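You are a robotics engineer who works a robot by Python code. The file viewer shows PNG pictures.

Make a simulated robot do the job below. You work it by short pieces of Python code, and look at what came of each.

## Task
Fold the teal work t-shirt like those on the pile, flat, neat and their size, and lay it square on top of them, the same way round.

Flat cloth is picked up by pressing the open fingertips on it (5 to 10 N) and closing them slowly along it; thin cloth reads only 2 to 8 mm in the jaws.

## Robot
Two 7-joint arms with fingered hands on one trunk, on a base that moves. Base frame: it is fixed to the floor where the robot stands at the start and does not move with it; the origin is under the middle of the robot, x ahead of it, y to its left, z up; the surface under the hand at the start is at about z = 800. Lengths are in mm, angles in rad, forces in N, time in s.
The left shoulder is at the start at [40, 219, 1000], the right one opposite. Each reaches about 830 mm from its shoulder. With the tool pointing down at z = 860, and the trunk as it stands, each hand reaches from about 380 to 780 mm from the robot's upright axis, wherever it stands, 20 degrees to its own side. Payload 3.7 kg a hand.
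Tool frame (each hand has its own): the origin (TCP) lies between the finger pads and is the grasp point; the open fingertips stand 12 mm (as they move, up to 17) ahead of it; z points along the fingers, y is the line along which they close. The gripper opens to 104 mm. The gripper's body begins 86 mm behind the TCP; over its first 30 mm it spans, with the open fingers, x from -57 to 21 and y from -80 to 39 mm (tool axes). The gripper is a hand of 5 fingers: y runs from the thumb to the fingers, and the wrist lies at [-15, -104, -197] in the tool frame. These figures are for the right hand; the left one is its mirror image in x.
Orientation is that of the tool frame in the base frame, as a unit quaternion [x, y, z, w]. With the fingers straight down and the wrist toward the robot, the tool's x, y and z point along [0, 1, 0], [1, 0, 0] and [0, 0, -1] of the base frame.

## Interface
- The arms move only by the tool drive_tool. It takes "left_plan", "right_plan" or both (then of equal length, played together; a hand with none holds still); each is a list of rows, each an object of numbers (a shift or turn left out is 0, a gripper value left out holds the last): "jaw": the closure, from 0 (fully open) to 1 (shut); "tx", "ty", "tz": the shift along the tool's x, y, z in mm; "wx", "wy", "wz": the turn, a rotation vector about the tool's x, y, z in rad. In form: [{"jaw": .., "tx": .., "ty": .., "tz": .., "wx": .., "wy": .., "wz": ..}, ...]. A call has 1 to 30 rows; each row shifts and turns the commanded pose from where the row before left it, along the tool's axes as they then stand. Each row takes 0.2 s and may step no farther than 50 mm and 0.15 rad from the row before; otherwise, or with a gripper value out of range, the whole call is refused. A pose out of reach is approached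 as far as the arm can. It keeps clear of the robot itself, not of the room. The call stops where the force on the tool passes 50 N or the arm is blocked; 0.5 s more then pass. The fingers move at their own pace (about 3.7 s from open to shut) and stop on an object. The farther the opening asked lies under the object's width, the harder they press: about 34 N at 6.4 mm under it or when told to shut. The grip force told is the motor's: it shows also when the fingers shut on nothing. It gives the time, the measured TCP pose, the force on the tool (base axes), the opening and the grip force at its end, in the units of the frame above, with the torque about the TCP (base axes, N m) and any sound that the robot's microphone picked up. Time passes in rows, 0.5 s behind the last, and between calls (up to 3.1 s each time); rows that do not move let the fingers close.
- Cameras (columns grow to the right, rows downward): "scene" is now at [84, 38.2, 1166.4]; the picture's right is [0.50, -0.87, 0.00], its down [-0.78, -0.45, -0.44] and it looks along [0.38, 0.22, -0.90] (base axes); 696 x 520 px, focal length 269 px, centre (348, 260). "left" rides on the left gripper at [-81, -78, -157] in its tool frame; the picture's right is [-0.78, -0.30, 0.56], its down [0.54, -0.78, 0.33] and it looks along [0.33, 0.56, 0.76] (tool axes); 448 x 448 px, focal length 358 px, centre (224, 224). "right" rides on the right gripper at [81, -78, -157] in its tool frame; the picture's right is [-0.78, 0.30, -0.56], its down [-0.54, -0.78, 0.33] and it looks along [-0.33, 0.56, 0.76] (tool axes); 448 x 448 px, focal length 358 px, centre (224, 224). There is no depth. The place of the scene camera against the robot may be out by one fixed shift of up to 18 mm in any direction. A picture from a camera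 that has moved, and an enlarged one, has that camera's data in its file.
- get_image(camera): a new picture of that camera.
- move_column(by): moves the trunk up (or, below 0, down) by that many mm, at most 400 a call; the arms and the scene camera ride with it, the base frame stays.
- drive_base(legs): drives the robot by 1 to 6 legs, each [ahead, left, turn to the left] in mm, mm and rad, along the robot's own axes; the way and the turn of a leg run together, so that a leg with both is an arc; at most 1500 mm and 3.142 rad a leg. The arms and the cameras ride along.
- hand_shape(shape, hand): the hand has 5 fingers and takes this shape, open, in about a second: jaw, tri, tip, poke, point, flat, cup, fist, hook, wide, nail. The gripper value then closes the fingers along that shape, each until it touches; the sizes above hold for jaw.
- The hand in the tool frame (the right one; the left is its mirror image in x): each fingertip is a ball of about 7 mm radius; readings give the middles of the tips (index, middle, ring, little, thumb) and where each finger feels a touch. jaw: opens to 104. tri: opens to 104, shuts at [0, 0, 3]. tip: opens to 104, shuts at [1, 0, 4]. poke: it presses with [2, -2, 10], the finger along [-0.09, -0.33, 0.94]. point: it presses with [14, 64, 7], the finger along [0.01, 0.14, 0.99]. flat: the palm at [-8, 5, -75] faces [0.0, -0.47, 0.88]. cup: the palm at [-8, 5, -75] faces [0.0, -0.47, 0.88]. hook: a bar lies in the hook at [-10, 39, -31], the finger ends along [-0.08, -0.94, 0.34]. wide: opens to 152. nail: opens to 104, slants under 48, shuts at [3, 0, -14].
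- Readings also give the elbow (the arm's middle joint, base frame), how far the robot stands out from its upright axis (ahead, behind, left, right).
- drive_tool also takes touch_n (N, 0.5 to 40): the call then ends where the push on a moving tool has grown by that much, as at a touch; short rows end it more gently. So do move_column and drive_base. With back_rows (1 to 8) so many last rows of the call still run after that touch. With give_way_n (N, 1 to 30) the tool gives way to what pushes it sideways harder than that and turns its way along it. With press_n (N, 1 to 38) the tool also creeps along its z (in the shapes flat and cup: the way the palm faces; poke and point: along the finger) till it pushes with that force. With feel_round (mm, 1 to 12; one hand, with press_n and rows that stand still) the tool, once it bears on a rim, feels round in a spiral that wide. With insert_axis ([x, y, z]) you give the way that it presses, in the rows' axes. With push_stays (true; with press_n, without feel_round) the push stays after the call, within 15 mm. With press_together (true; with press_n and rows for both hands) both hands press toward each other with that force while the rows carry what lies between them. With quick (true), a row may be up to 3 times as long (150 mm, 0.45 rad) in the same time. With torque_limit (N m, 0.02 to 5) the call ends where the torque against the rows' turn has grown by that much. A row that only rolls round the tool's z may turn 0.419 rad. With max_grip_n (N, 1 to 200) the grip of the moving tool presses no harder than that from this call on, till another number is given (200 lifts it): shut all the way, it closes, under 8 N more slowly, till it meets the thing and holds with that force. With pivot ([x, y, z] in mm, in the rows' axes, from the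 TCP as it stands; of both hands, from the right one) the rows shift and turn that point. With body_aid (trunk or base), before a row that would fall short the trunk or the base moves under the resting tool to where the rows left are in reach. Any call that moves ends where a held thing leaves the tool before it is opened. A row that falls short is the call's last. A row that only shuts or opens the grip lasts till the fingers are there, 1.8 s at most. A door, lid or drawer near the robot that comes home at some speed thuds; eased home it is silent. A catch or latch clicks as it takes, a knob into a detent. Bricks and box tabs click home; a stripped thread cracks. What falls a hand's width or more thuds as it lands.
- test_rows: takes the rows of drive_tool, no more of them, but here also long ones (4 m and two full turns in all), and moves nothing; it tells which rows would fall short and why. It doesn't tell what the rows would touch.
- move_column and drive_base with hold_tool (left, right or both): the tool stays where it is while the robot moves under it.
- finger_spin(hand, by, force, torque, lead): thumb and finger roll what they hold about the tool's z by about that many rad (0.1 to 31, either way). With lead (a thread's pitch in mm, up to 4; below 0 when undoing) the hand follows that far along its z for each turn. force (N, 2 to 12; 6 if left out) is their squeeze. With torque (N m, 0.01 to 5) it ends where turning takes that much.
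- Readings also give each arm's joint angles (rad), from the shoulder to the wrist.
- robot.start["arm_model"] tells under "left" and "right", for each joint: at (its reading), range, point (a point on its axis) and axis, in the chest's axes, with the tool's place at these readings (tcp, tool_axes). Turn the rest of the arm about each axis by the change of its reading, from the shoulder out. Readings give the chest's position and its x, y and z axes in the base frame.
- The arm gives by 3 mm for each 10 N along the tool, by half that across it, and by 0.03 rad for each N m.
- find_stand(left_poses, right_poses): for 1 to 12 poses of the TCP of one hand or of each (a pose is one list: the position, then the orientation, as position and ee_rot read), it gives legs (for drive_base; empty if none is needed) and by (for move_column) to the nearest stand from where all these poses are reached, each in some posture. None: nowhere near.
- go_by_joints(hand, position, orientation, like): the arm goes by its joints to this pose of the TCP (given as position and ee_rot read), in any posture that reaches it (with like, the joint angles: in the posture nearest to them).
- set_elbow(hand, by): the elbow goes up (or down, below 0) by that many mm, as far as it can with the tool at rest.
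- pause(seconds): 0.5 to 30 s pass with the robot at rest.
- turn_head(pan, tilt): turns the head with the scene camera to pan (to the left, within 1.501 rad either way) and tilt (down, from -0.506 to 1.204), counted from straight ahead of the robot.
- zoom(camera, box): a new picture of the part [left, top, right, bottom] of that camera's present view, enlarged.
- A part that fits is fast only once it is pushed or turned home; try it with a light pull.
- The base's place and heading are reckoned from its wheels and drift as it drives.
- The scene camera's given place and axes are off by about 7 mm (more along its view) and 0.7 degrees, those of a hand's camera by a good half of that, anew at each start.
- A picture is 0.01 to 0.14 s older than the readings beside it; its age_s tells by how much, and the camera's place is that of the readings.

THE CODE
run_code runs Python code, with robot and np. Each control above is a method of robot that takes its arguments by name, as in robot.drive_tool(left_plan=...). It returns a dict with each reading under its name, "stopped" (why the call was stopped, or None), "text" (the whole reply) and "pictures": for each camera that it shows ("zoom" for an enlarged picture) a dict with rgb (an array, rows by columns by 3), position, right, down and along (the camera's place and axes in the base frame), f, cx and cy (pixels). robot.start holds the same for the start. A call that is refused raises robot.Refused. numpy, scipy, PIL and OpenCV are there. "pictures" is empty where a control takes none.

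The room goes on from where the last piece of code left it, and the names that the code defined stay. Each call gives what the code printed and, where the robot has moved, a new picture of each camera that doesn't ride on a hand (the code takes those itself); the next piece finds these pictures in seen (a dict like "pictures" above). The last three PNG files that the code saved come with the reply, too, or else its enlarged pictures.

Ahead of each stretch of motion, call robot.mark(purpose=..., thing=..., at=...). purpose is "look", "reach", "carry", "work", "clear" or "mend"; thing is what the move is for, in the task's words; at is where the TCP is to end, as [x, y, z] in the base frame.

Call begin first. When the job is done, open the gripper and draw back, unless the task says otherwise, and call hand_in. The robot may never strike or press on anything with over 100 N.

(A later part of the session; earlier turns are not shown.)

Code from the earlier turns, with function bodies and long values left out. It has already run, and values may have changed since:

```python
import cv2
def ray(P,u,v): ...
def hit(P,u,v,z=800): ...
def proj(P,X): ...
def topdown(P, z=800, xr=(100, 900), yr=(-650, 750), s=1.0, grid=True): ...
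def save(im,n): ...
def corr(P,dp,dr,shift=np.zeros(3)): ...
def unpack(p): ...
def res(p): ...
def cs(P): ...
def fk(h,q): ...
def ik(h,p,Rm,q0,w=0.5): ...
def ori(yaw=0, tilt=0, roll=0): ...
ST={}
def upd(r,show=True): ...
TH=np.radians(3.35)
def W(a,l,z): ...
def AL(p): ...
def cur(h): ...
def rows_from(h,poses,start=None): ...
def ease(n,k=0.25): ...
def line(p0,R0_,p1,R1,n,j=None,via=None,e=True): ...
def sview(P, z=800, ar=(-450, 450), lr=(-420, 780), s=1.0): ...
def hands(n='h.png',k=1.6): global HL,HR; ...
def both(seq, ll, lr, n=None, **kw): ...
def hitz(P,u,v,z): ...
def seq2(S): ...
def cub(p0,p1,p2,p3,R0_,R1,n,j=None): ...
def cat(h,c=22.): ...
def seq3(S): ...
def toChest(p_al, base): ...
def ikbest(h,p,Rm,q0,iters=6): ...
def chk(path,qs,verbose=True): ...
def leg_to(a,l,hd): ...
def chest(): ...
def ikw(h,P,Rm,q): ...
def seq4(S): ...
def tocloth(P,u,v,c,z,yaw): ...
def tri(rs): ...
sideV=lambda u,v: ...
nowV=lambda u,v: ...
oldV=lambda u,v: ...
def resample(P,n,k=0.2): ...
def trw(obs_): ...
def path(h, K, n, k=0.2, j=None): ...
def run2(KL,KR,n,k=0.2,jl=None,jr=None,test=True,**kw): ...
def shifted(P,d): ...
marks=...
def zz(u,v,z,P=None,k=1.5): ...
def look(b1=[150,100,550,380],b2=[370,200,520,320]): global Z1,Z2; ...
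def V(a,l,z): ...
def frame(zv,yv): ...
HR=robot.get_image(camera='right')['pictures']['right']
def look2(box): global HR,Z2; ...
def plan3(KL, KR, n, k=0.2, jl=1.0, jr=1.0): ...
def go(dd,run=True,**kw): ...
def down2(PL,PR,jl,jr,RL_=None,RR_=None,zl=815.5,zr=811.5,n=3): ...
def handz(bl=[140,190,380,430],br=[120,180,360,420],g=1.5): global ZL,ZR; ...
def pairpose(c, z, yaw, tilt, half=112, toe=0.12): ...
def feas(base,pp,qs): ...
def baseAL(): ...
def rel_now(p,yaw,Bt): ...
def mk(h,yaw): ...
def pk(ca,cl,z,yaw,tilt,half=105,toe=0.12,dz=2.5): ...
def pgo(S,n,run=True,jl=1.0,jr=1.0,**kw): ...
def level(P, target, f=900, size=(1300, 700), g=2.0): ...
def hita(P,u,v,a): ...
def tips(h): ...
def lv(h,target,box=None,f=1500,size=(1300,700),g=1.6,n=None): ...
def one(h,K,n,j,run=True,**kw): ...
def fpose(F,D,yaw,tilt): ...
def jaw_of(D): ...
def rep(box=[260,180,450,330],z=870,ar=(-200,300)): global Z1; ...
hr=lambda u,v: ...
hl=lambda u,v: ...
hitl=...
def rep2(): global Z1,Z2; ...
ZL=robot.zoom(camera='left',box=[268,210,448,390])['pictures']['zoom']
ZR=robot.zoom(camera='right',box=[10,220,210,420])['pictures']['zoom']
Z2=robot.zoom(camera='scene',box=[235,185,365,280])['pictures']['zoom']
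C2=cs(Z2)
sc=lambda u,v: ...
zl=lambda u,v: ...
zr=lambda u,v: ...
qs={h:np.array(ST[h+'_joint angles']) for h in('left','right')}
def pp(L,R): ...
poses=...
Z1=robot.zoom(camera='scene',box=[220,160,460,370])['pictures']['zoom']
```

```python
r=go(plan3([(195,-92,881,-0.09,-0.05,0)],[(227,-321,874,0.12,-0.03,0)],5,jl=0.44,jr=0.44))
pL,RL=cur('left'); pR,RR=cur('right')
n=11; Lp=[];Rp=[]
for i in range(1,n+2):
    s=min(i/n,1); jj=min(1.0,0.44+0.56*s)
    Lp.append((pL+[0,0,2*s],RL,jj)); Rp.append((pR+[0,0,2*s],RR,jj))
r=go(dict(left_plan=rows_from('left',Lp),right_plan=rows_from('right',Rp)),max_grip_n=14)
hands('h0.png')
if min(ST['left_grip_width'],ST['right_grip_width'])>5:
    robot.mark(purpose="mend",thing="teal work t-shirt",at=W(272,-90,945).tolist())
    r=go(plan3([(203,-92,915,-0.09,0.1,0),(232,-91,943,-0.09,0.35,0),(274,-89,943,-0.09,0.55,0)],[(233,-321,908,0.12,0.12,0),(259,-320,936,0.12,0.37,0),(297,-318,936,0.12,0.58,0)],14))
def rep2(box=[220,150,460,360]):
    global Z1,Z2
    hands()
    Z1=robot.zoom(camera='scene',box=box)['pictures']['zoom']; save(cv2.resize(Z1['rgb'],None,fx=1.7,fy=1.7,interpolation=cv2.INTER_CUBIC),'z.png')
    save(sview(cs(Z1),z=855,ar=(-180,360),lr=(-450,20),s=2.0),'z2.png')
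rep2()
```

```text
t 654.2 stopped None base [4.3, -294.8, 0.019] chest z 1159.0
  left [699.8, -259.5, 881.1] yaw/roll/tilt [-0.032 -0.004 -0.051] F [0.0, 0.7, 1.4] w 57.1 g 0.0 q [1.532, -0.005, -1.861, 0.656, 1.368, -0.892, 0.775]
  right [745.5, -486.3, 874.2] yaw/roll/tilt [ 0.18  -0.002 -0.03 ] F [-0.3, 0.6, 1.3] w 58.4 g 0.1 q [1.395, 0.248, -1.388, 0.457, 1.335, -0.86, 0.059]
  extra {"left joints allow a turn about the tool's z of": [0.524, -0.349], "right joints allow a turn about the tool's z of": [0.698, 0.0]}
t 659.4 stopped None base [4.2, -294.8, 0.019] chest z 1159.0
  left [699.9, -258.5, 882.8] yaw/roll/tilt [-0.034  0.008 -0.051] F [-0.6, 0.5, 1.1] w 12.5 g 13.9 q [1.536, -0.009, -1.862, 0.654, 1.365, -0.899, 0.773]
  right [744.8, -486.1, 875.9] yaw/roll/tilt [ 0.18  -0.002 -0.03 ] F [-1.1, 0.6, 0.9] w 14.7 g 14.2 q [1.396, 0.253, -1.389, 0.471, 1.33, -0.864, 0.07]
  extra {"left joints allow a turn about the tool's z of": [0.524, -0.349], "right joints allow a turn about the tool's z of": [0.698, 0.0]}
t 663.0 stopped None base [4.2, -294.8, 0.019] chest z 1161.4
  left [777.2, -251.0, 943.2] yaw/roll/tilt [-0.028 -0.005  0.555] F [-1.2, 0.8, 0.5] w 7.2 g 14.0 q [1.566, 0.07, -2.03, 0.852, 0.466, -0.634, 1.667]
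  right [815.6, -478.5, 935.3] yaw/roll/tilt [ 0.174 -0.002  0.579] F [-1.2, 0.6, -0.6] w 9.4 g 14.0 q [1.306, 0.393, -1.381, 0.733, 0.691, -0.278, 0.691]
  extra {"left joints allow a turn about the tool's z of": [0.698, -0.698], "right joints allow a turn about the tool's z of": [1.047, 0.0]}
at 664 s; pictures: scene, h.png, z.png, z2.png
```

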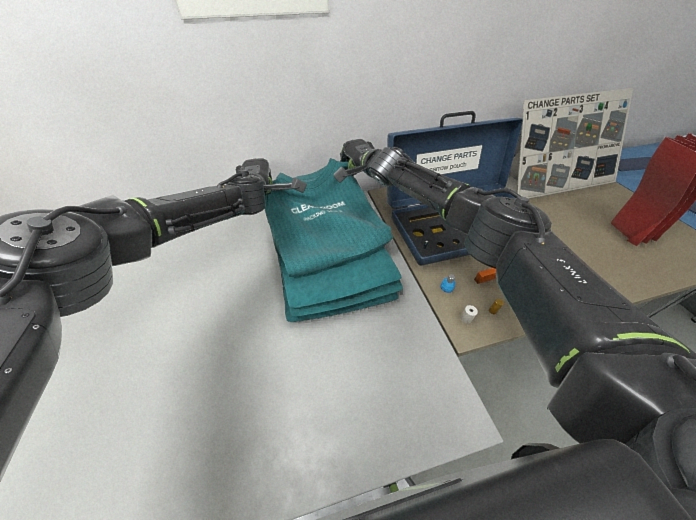

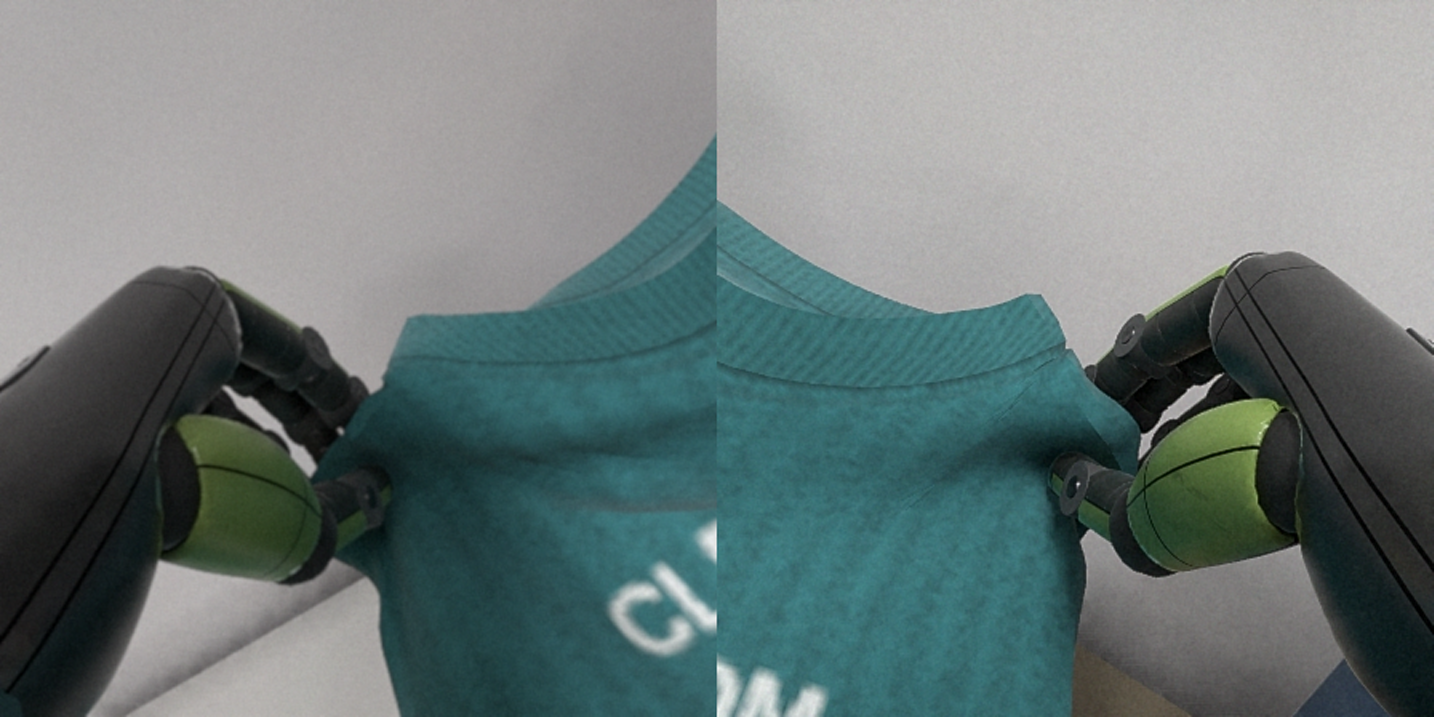

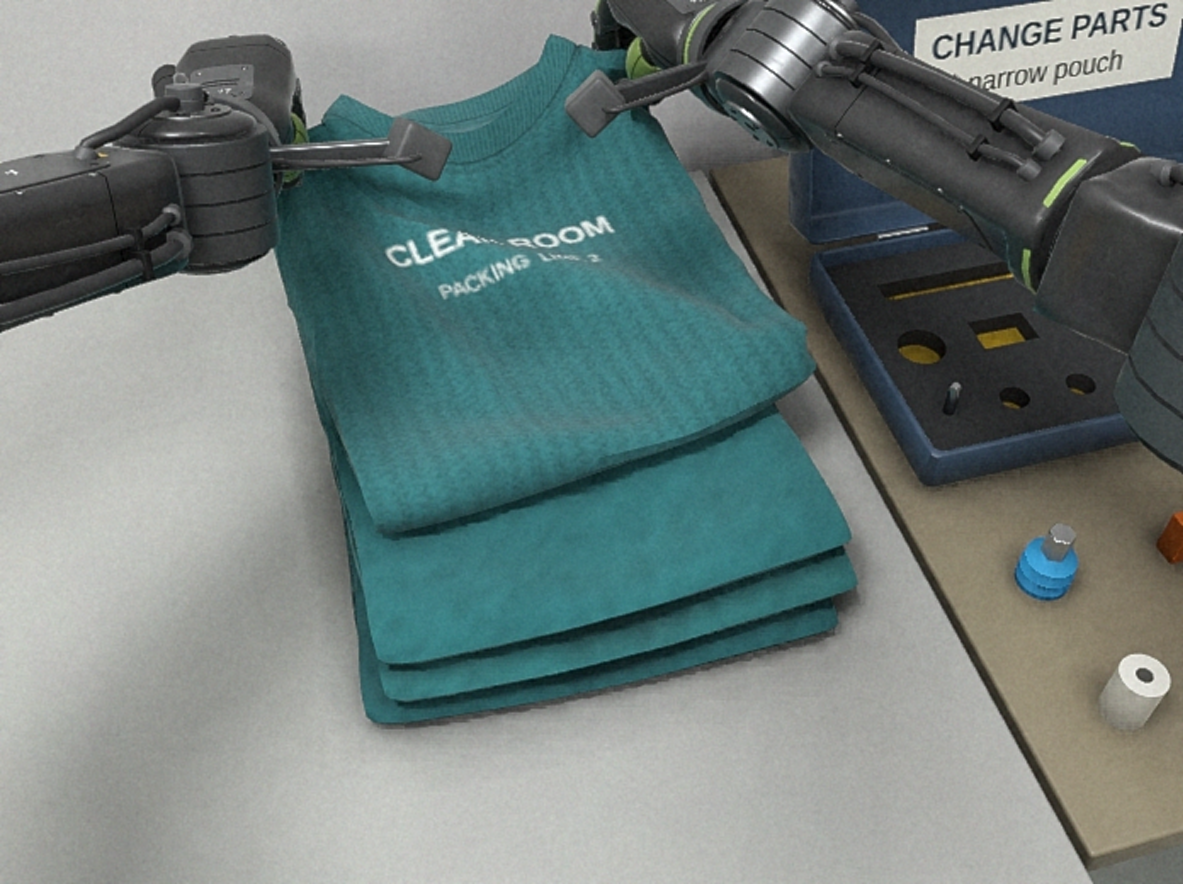

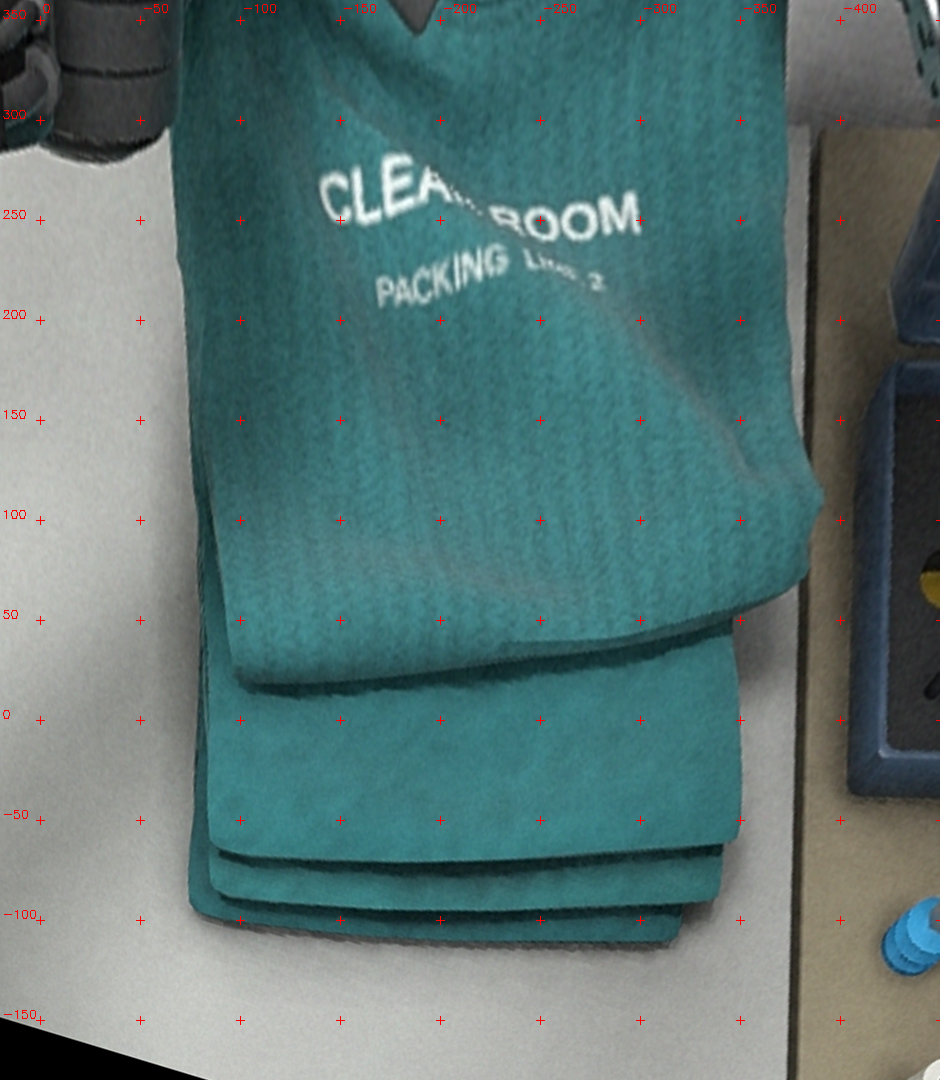

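```python
robot.mark(purpose="mend",thing="teal work t-shirt",at=W(258,-89,890).tolist())
r=go(plan3([(272,-89,920,-0.09,0.5,0),(258,-89,891,-0.09,0.42,0)],[(295,-318,913,0.12,0.55,0),(278,-318,884,0.12,0.45,0)],8))
robot.mark(purpose="clear",thing="teal work t-shirt",at=W(240,-70,965).tolist())
n=8; Lp=[];Rp=[]
for i in range(1,n+1):
    s=i/n
    Lp.append((W(258+14*s,-89,891+8*s),ori(TH-0.09,0.42+0.06*s,0),0.93-0.40*s))
    Rp.append((W(278+12*s,-318,884+8*s),ori(TH+0.12,0.45+0.08*s,0),0.91-0.38*s))
for s in(0.1,0.3,0.55,0.8,0.95,1.0):
    Lp.append((W(272-35*s*s,-89+15*s*s,899+75*s),ori(TH-0.09,0.48-0.1*s,0),0.53)); Rp.append((W(290-45*s*s,-318-15*s*s,892+82*s),ori(TH+0.12,0.53-0.15*s,0),0.53))
r=go(dict(left_plan=rows_from('left',Lp),right_plan=rows_from('right',Rp)))
rep2()
```

```text
t 666.1 stopped None base [4.3, -294.8, 0.019] chest z 1159.1
  left [762.7, -252.7, 890.8] yaw/roll/tilt [-0.03   0.002  0.418] F [-0.1, 0.8, 1.2] w 7.2 g 13.9 q [1.52, 0.026, -2.073, 0.77, 0.686, -0.588, 1.506]
  right [796.1, -479.8, 884.9] yaw/roll/tilt [0.178 0.002 0.445] F [0.0, 0.7, 1.1] w 9.4 g 14.0 q [1.302, 0.386, -1.485, 0.716, 0.904, -0.323, 0.574]
  extra {"left joints allow a turn about the tool's z of": [0.349, -0.524], "right joints allow a turn about the tool's z of": [1.047, 0.0]}
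t 670.0 stopped None base [4.2, -294.8, 0.019] chest z 1160.6
  left [739.8, -237.5, 973.8] yaw/roll/tilt [-0.034  0.002  0.383] F [-0.4, 1.0, 0.8] w 47.5 g 0.0 q [1.726, 0.169, -2.042, 1.065, 0.845, -0.716, 1.41]
  right [762.9, -496.5, 973.6] yaw/roll/tilt [0.179 0.003 0.383] F [-0.6, 0.3, 0.0] w 49.6 g 0.2 q [1.466, 0.583, -1.506, 1.061, 0.983, -0.585, 0.606]
  extra {"left joints allow a turn about the tool's z of": [0.349, -0.873], "right joints allow a turn about the tool's z of": [1.396, 0.0]}
at 670 s; pictures: scene, h.png, z.png, z2.png
```

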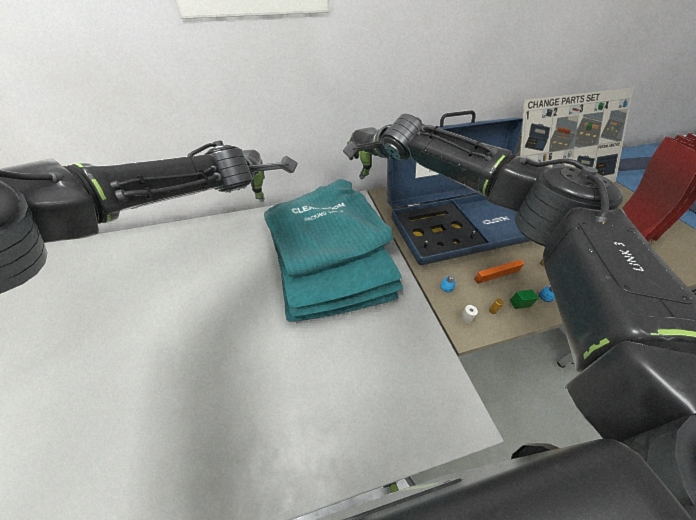

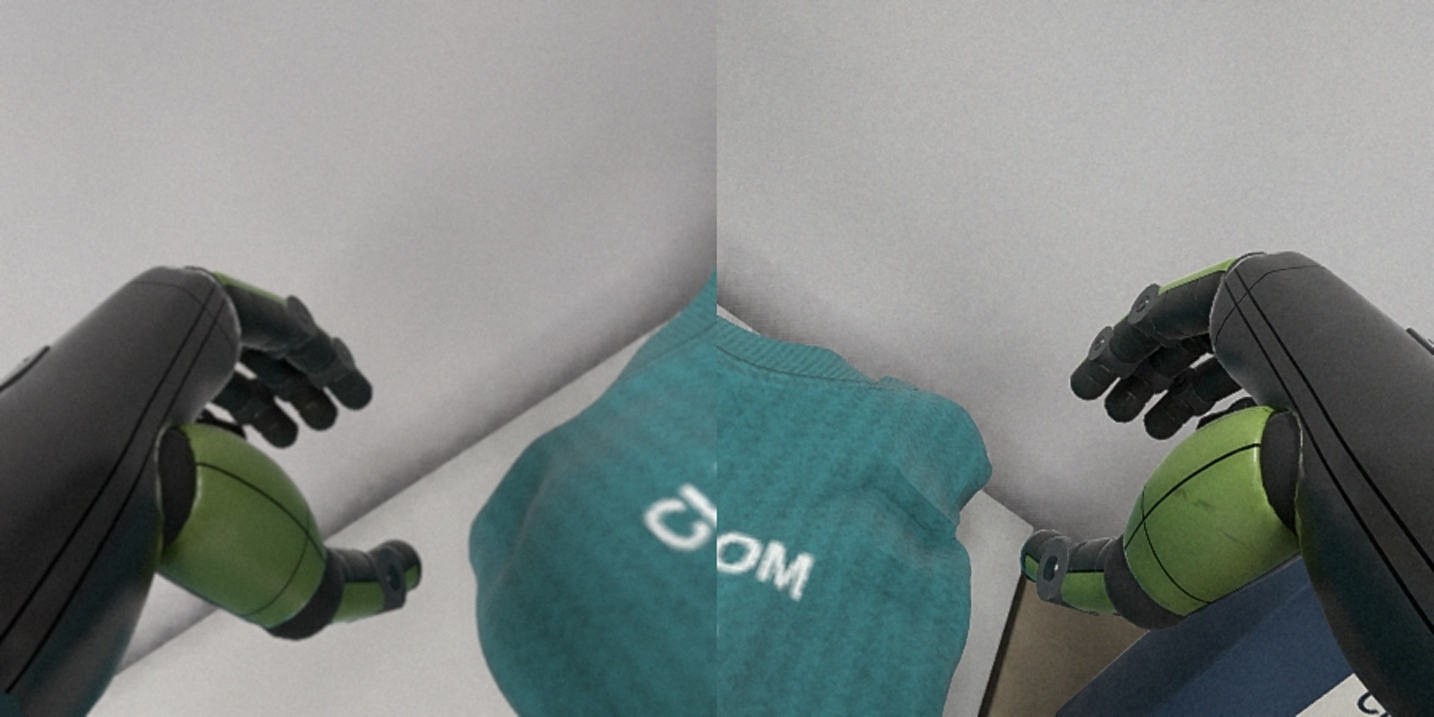

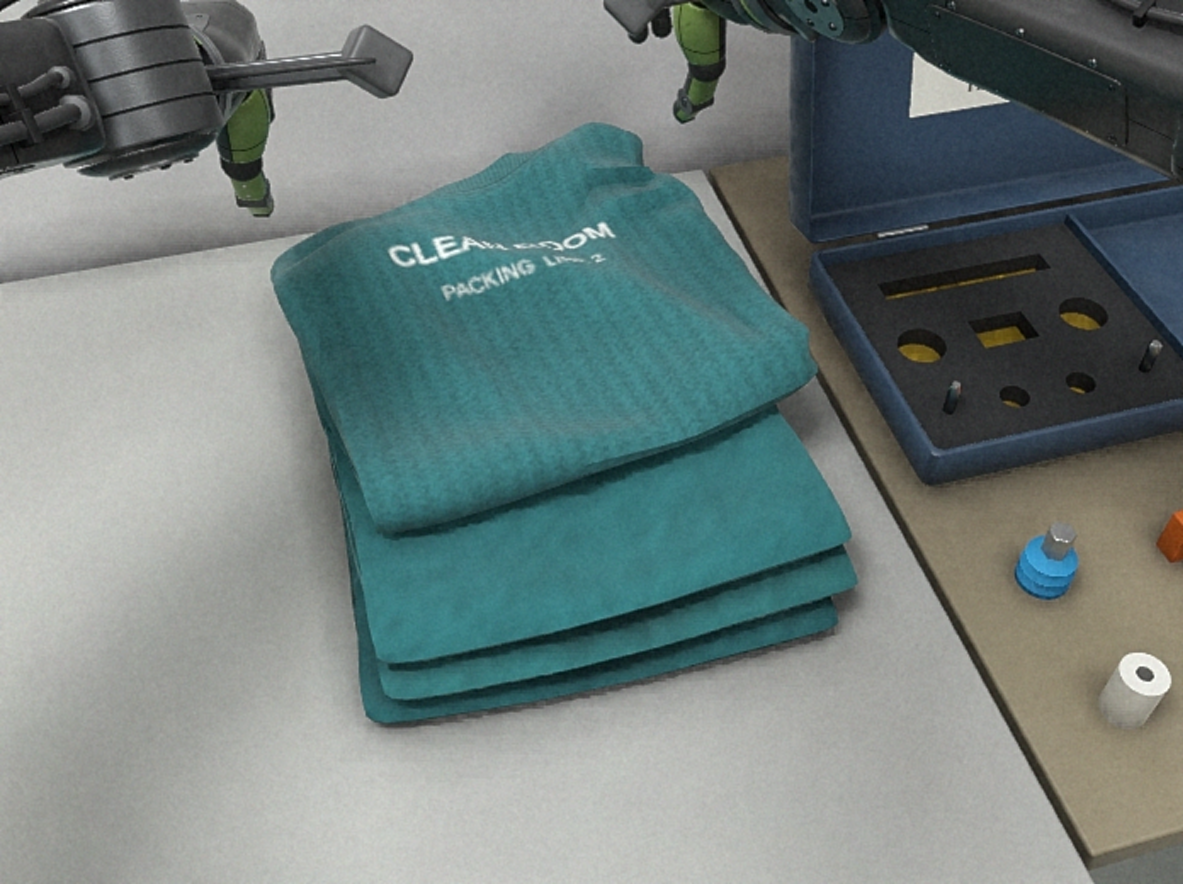

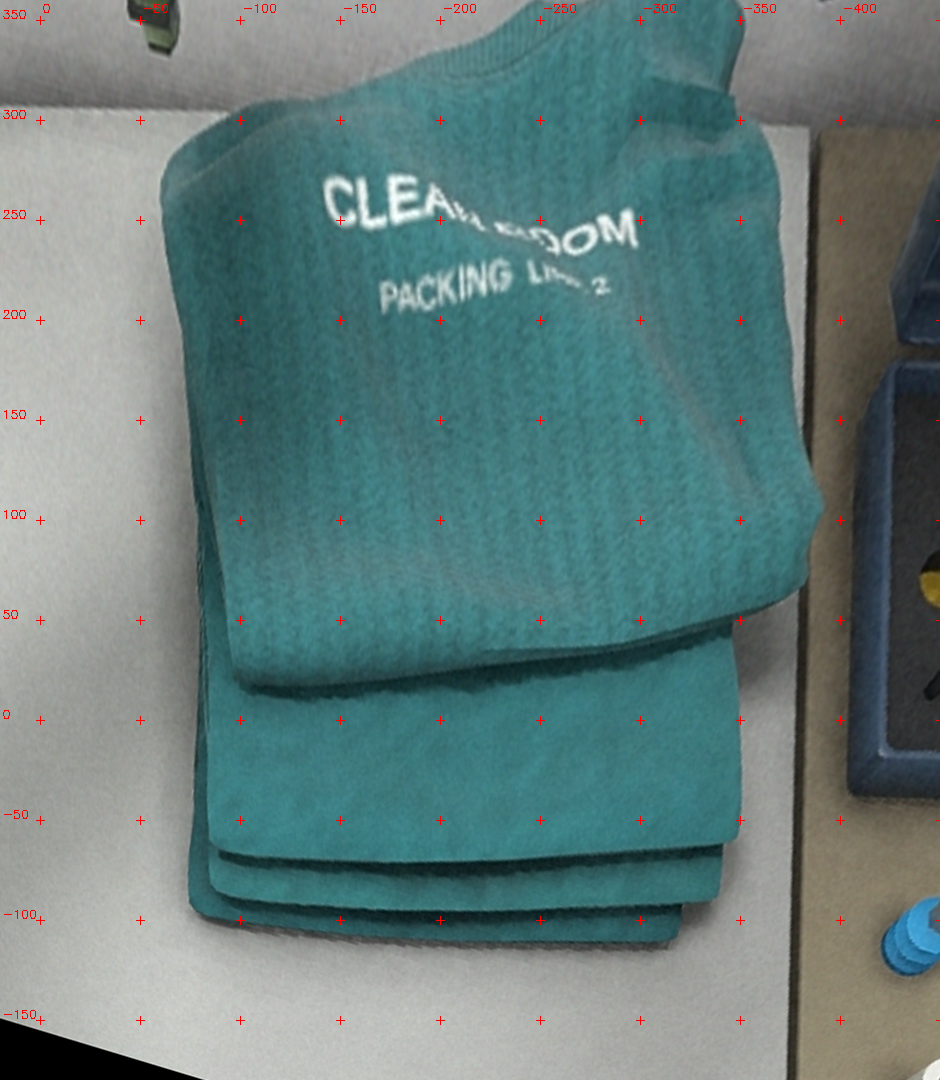

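```python
robot.mark(purpose="look",thing="teal work t-shirt",at=W(185,15,895).tolist())
r=go(plan3([(212,-10,950,-0.4,0.55,0),(185,20,880,-0.75,0.72,0)],[(215,-375,975,0.35,0.45,0),(180,-402,955,0.55,0.5,0)],9,jl=0.6,jr=0.6))
hands()
ZL=robot.zoom(camera='left',box=[198,80,448,330])['pictures']['zoom']
imL,VL=level(ZL,(260,-85,850),f=1700,size=(1200,700),g=1.7); save(imL,'l.png')
ZR=robot.zoom(camera='right',box=[0,150,260,410])['pictures']['zoom']
imR,VR=level(ZR,(260,-345,850),f=1500,size=(1200,700),g=1.7); save(imR,'r.png')
```

```text
t 672.9 stopped None base [4.2, -294.8, 0.019] chest z 1159.7
  left [684.0, -148.6, 881.2] yaw/roll/tilt [-0.693 -0.003  0.724] F [-1.2, 0.3, 0.6] w 41.4 g 0.0 q [1.073, 0.654, -1.351, 1.15, -0.162, 0.222, 1.363]
  right [703.3, -568.5, 955.3] yaw/roll/tilt [ 0.612 -0.002  0.5  ] F [-0.5, 0.1, -0.2] w 41.0 g 0.1 q [1.199, 0.845, -1.159, 1.096, 1.993, -0.567, -0.785]
  extra {"left joints allow a turn about the tool's z of": [1.047, -3.316], "right joints allow a turn about the tool's z of": [0.175, -0.698]}
at 673 s; pictures: scene, h.png, l.png, r.png
```

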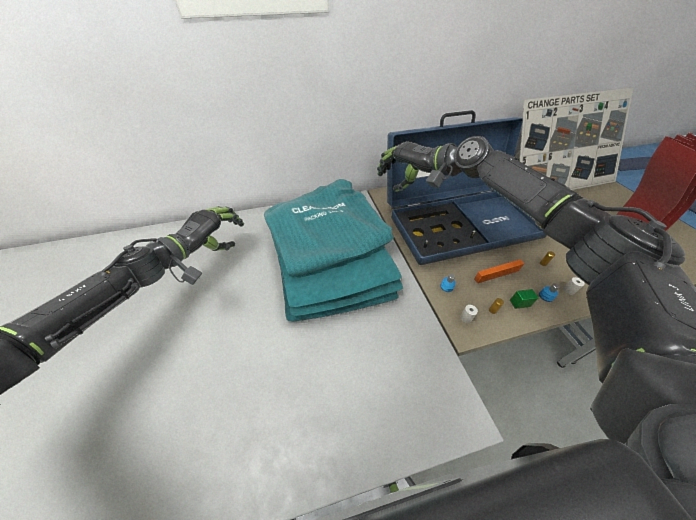

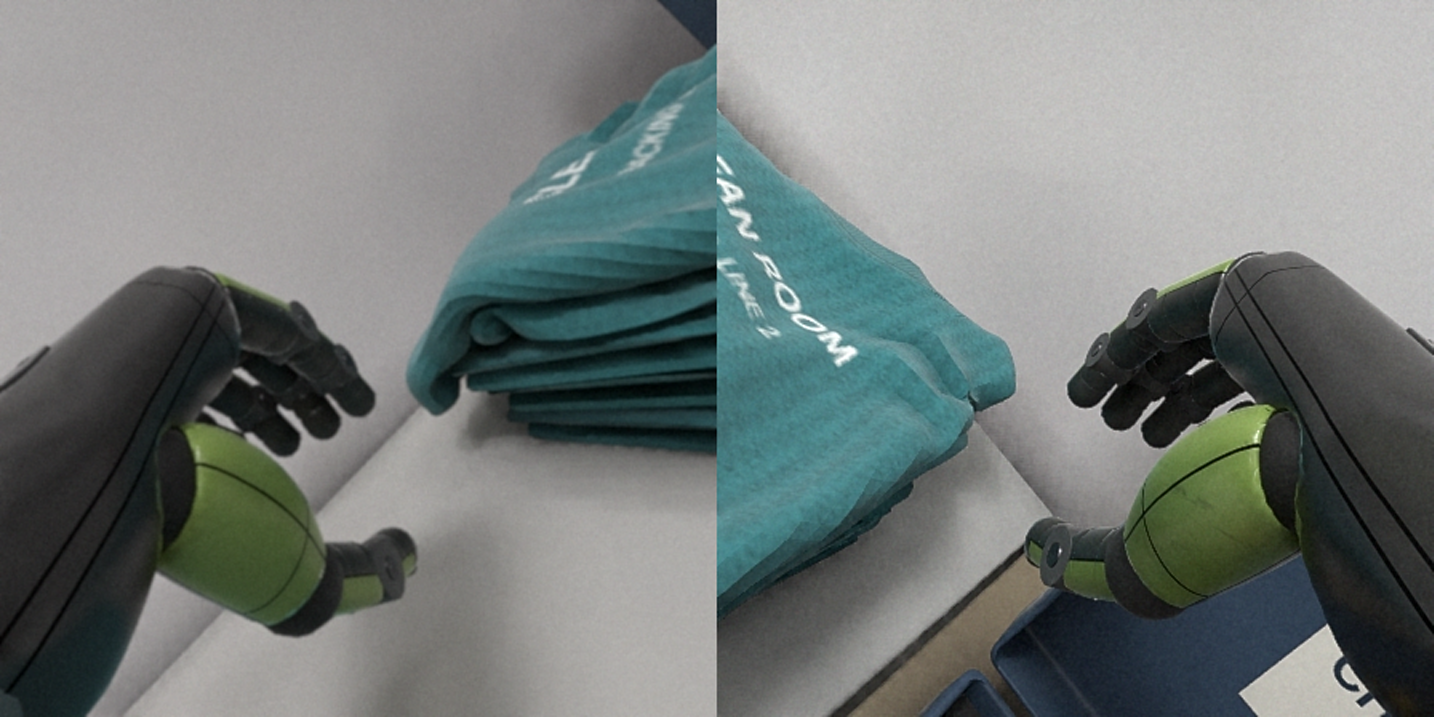

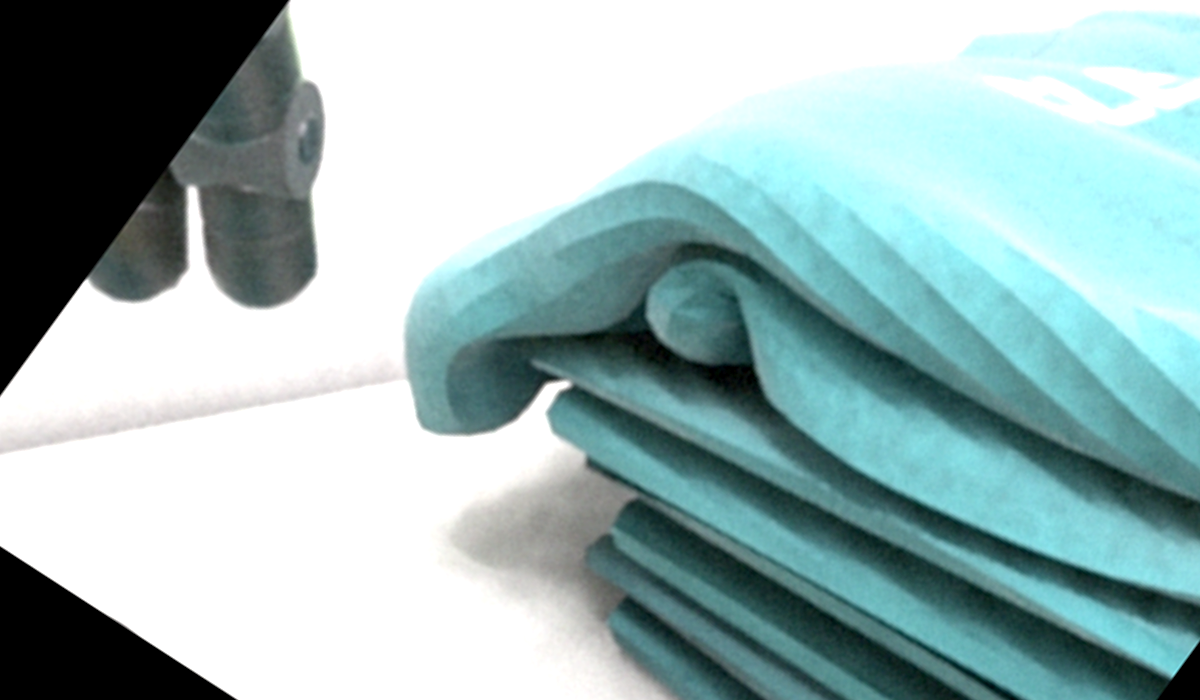

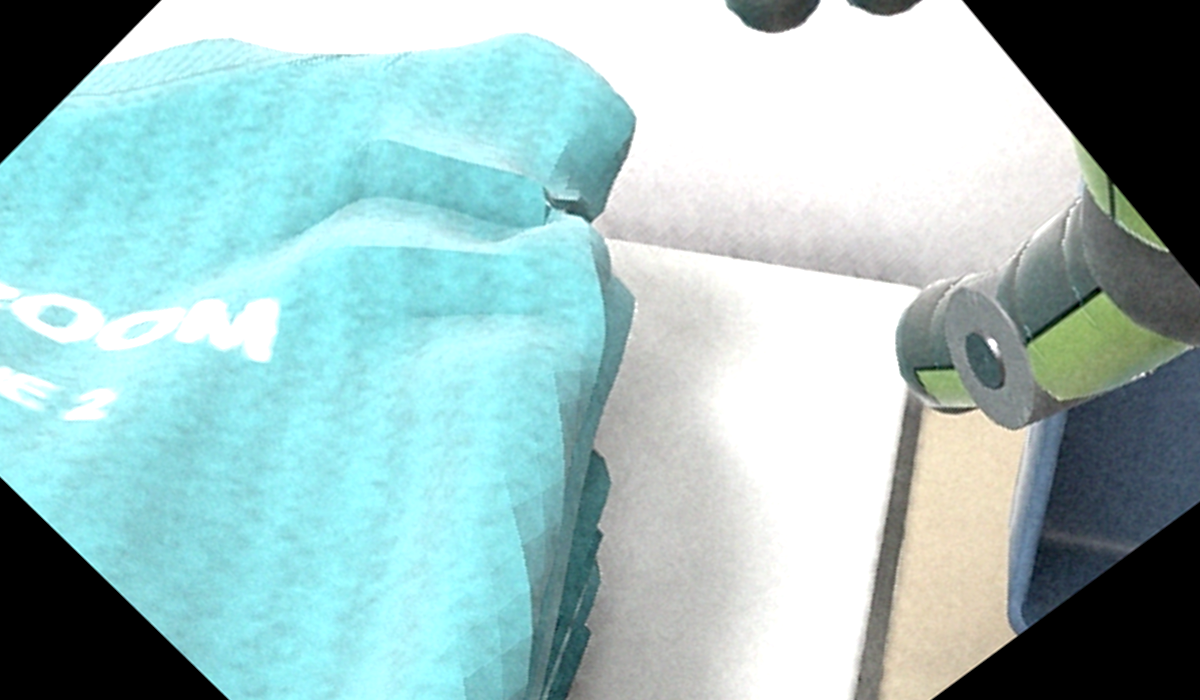

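```python
ZL2=robot.zoom(camera='left',box=[275,160,365,250])['pictures']['zoom']
imL,VL2=level(ZL2,(210,-85,865),f=3600,size=(1200,700),g=2.2); save(imL,'l.png')
for l in(-65,-75,-85,-100):
    print(l,'ball',hitl(VL,690,315,l),'ball top',hitl(VL,700,258,l),'tube end',hitl(VL,765,385,l),'hump',hitl(VL,660,182,l),'J',hitl(VL,425,430,l),'pile tip',hitl(VL,535,362,l),'pile2',hitl(VL,612,530,l),'pile3',hitl(VL,610,625,l))
print(AL(VL['position']),VL['position'][2])
ZL3=robot.zoom(camera='left',box=[290,100,448,290])['pictures']['zoom']
imL,VL3=level(ZL3,(170,-85,865),f=2200,size=(1200,700),g=2.2); save(imL,'l2.png')
Z2=robot.zoom(camera='scene',box=[255,170,405,290])['pictures']['zoom']; save(cv2.resize(np.clip(Z2['rgb']*1.4,0,255).astype(np.uint8),None,fx=2,fy=2,interpolation=cv2.INTER_CUBIC),'z.png')
```

```text
-65 ball [204. -65. 875.] ball top [202. -65. 884.] tube end [186. -65. 870.] hump [212. -65. 893.] J [292. -65. 828.] pile tip [249. -65. 855.] pile2 [225. -65. 833.] pile3 [225. -65. 815.]
-75 ball [218. -75. 870.] ball top [215. -75. 879.] tube end [198. -75. 864.] hump [227. -75. 889.] J [313. -75. 819.] pile tip [266. -75. 848.] pile2 [240. -75. 824.] pile3 [241. -75. 806.]
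-85 ball [232. -85. 864.] ball top [229. -85. 875.] tube end [211. -85. 858.] hump [241. -85. 885.] J [334. -85. 810.] pile tip [284. -85. 841.] pile2 [256. -85. 816.] pile3 [256. -85. 796.]
-100 ball [ 253. -100.  856.] ball top [ 250. -100.  867.] tube end [ 230. -100.  849.] hump [ 263. -100.  879.] J [ 365. -100.  797.] pile tip [ 310. -100.  830.] pile2 [ 279. -100.  803.] pile3 [ 280. -100.  781.]
[11.683 71.239] 948.6
at 673 s; pictures: l.png, l2.png, z.png
```

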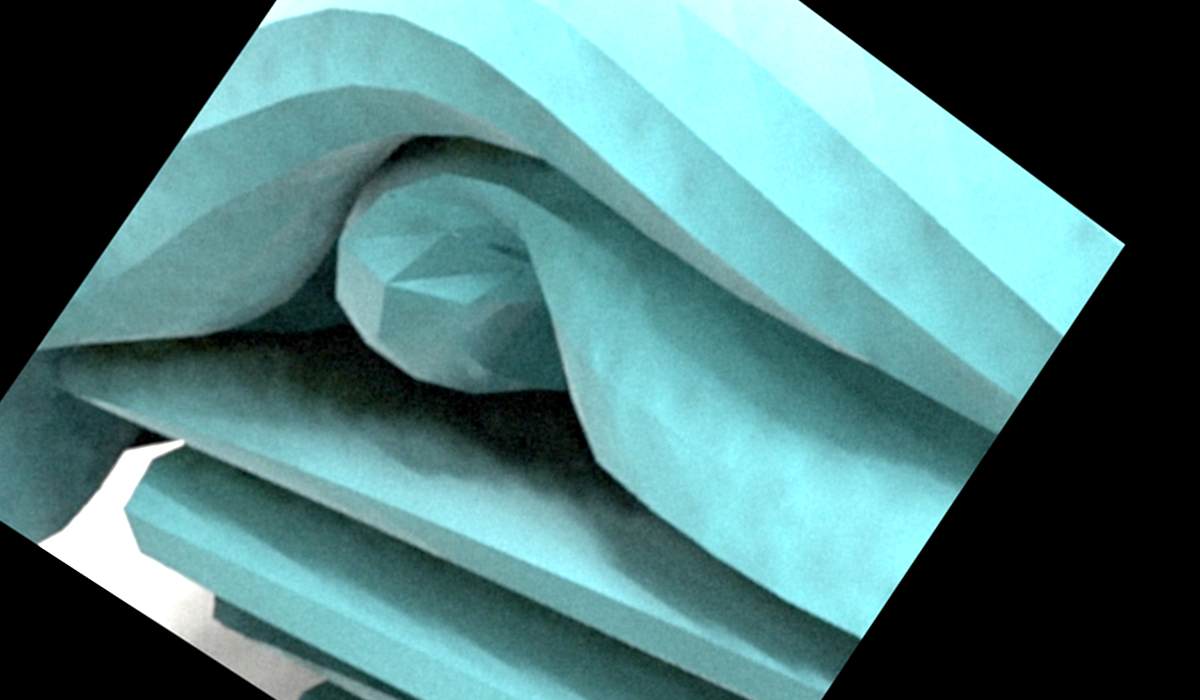

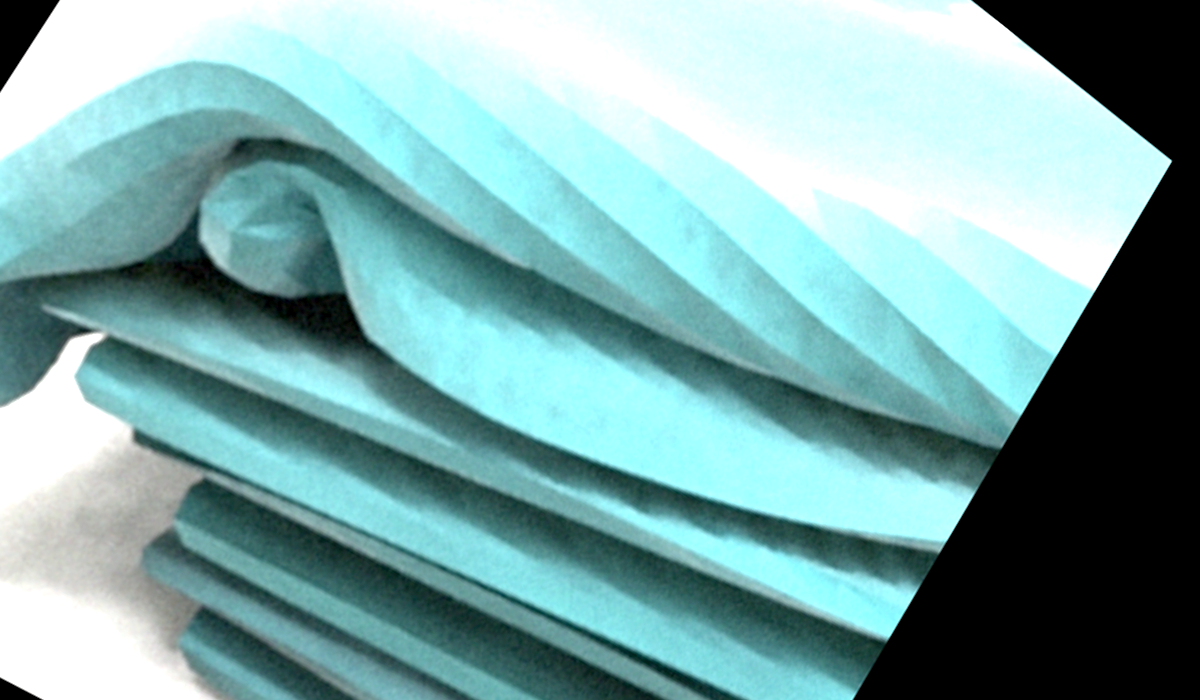

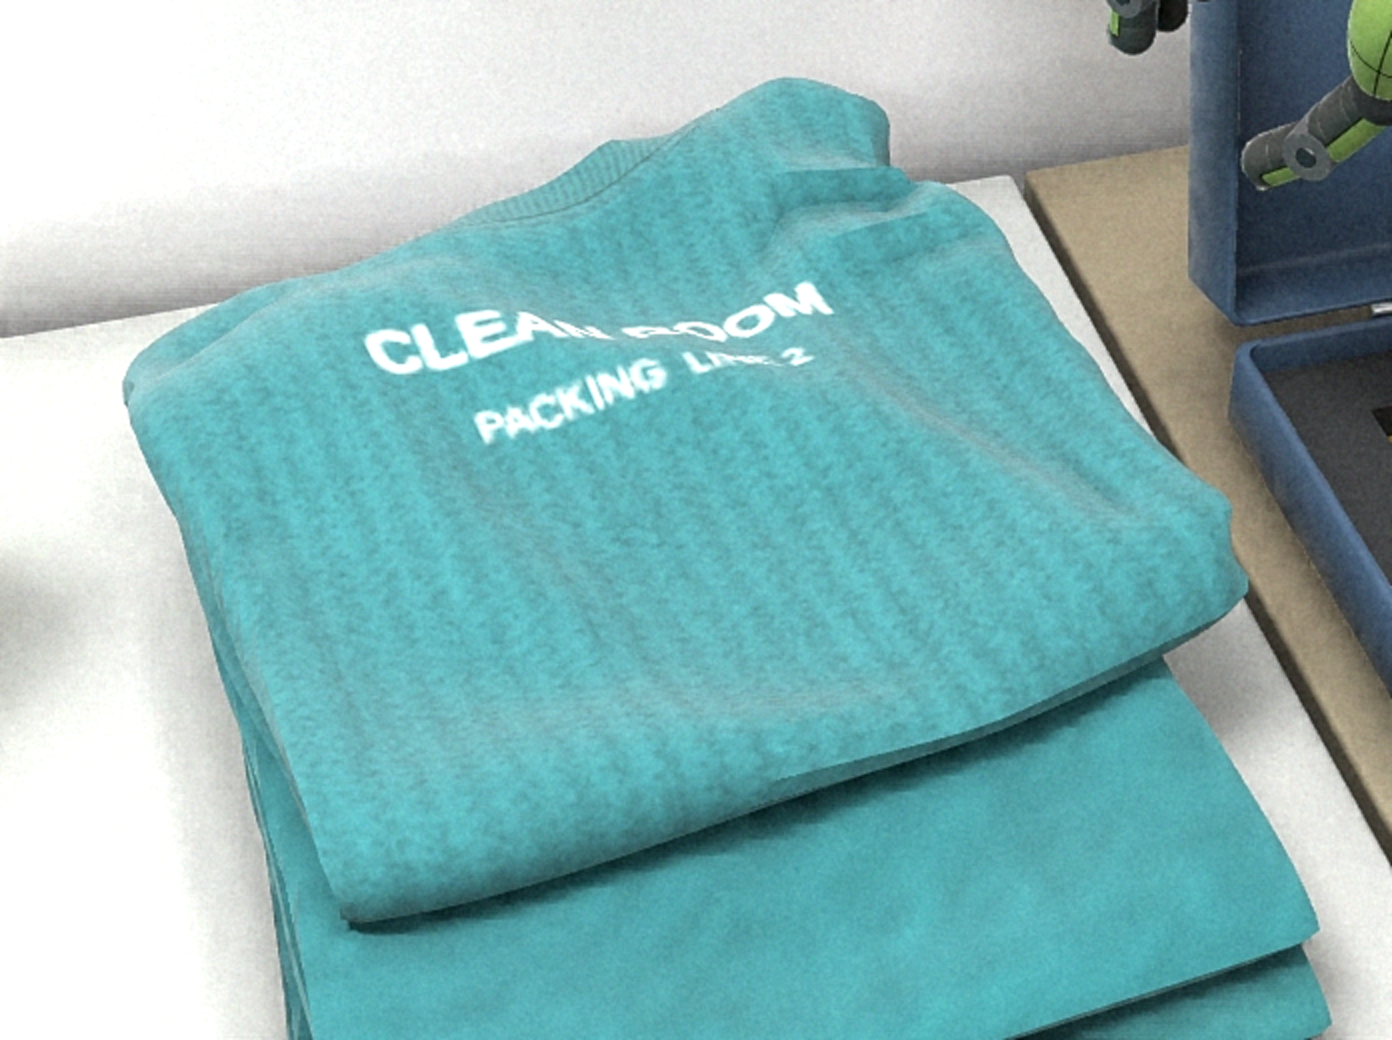

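```python
robot.mark(purpose="mend",thing="teal work t-shirt",at=W(226,-98,879).tolist())
KL=[(200,-25,925,-0.45,0.4,0),(226,-97,925,-0.09,0.02,0)]
r=one('left',KL,11,np.linspace(0.6,0.36,11))
hands()
save(marks('left',HL,885,(140,340),(-190,-20),s=4),'z2.png')
```

```text
t 676.4 stopped None base [4.2, -294.8, 0.019] chest z 1164.0
  left [731.6, -261.4, 924.5] yaw/roll/tilt [-0.031  0.002  0.021] F [0.0, 0.8, 0.8] w 64.3 g 0.1 q [1.609, -0.133, -2.126, 0.421, 1.726, -0.803, 0.623]
  right [703.2, -568.9, 955.1] yaw/roll/tilt [ 0.612 -0.002  0.5  ] F [-0.5, 0.2, -0.1] w 41.0 g 0.0 q [1.194, 0.845, -1.162, 1.096, 1.998, -0.559, -0.792]
  extra {"left joints allow a turn about the tool's z of": [0.349, -0.175]}
at 676 s; pictures: scene, h.png, z2.png
```

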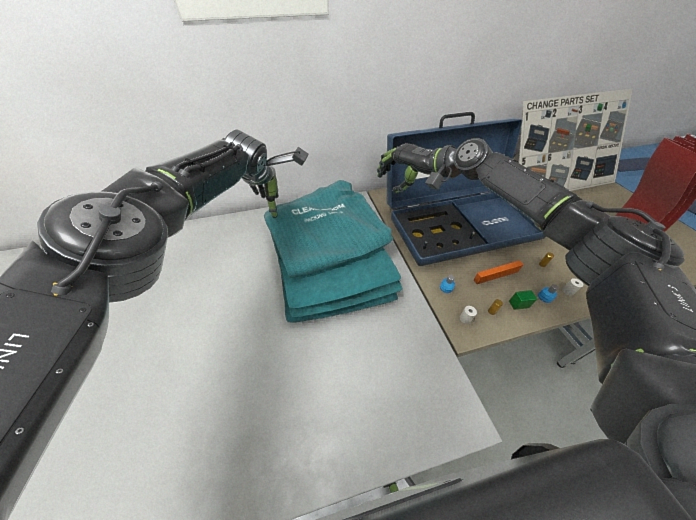

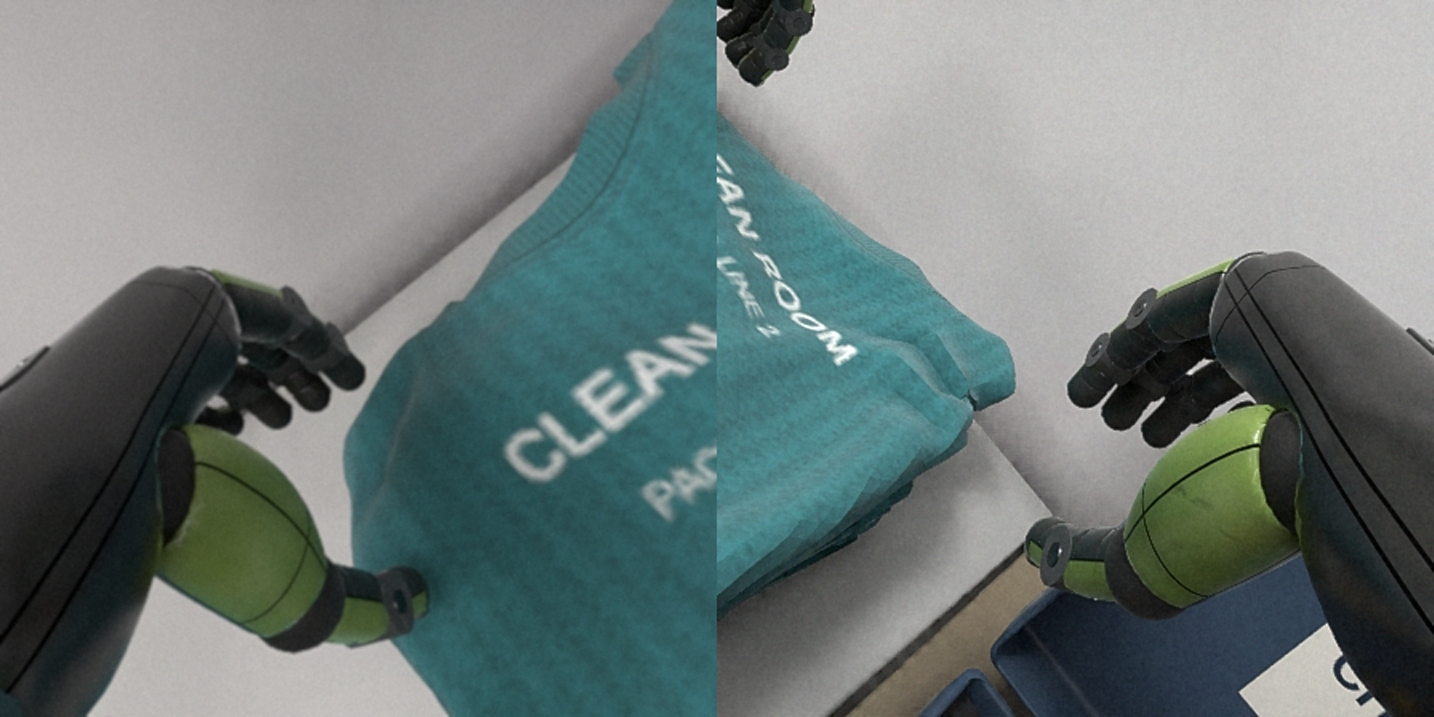

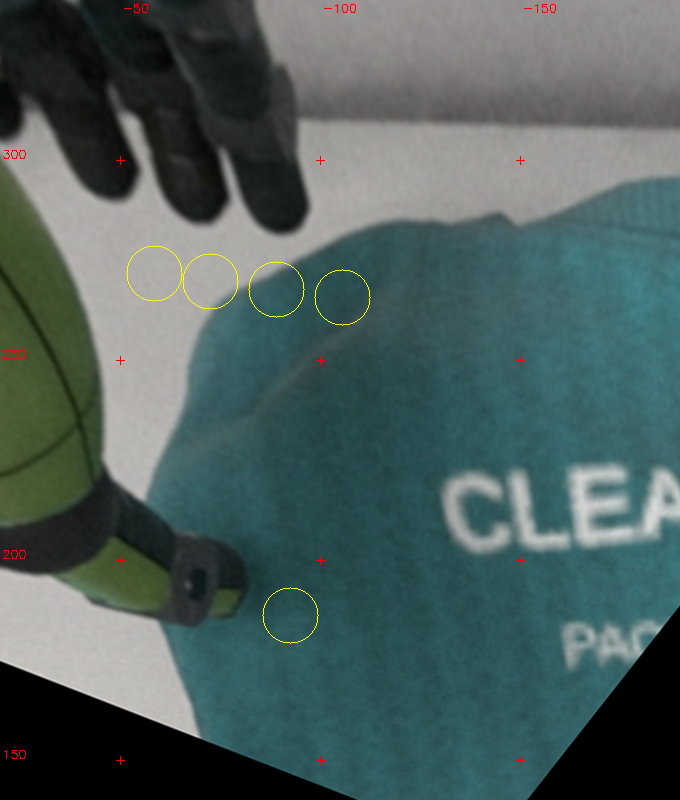

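```python
r=one('left',[(229,-92,883,-0.06,0.09)],5,0.36)
if r is not None:
    pL,RL=cur('left'); n=12
    Lp=[(pL+[0,0,-4*min(i/n,1)],RL,min(1.0,0.36+0.64*i/n)) for i in range(1,n+2)]
    r=go(dict(left_plan=rows_from('left',Lp)),max_grip_n=14)
    hands('h0.png')
    if ST['left_grip_width']>5:
        robot.mark(purpose="mend",thing="teal work t-shirt",at=W(288,-90,905).tolist())
        r=one('left',[(240,-92,908,-0.06,0.25),(292,-90,925,-0.06,0.55)],10,1.0)
rep2()
```

```text
t 677.9 stopped None base [4.2, -294.8, 0.019] chest z 1164.0
  left [732.9, -257.4, 884.7] yaw/roll/tilt [ 0.001 -0.001  0.081] F [0.0, 0.3, 5.0] w 68.2 g 0.1 q [1.532, -0.086, -2.054, 0.513, 1.449, -0.724, 0.831]
  right [703.0, -568.9, 955.2] yaw/roll/tilt [ 0.609 -0.001  0.5  ] F [-0.5, 0.1, -0.1] w 41.0 g 0.1 q [1.192, 0.843, -1.161, 1.094, 1.998, -0.56, -0.794]
  extra {"left joints allow a turn about the tool's z of": [0.349, -0.175]}
t 682.2 stopped None base [4.3, -294.8, 0.019] chest z 1163.9
  left [733.7, -256.9, 881.8] yaw/roll/tilt [ 0.001 -0.001  0.083] F [-0.6, 0.9, 5.7] w 17.9 g 14.4 q [1.464, -0.066, -1.794, 0.503, 1.201, -0.785, 0.803]
  right [703.0, -568.9, 955.2] yaw/roll/tilt [ 0.609 -0.001  0.5  ] F [-0.6, 0.3, 0.0] w 41.0 g 0.1 q [1.194, 0.843, -1.161, 1.093, 2.0, -0.56, -0.796]
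  extra {"left joints allow a turn about the tool's z of": [0.349, -0.175]}
t 685.8 stopped None base [4.2, -294.8, 0.019] chest z 1164.7
  left [796.9, -251.4, 922.2] yaw/roll/tilt [-0.008  0.002  0.553] F [-1.3, 1.0, 0.6] w 13.6 g 13.5 q [1.405, -0.024, -1.784, 0.571, 0.382, -0.557, 1.454]
  right [703.3, -569.0, 955.0] yaw/roll/tilt [ 0.609 -0.001  0.5  ] F [-0.8, 0.2, -0.2] w 41.0 g 0.1 q [1.192, 0.845, -1.161, 1.096, 2.0, -0.559, -0.794]
  extra {"left joints allow a turn about the tool's z of": [0.349, -0.349]}
at 686 s; pictures: scene, h.png, z.png, z2.png
```

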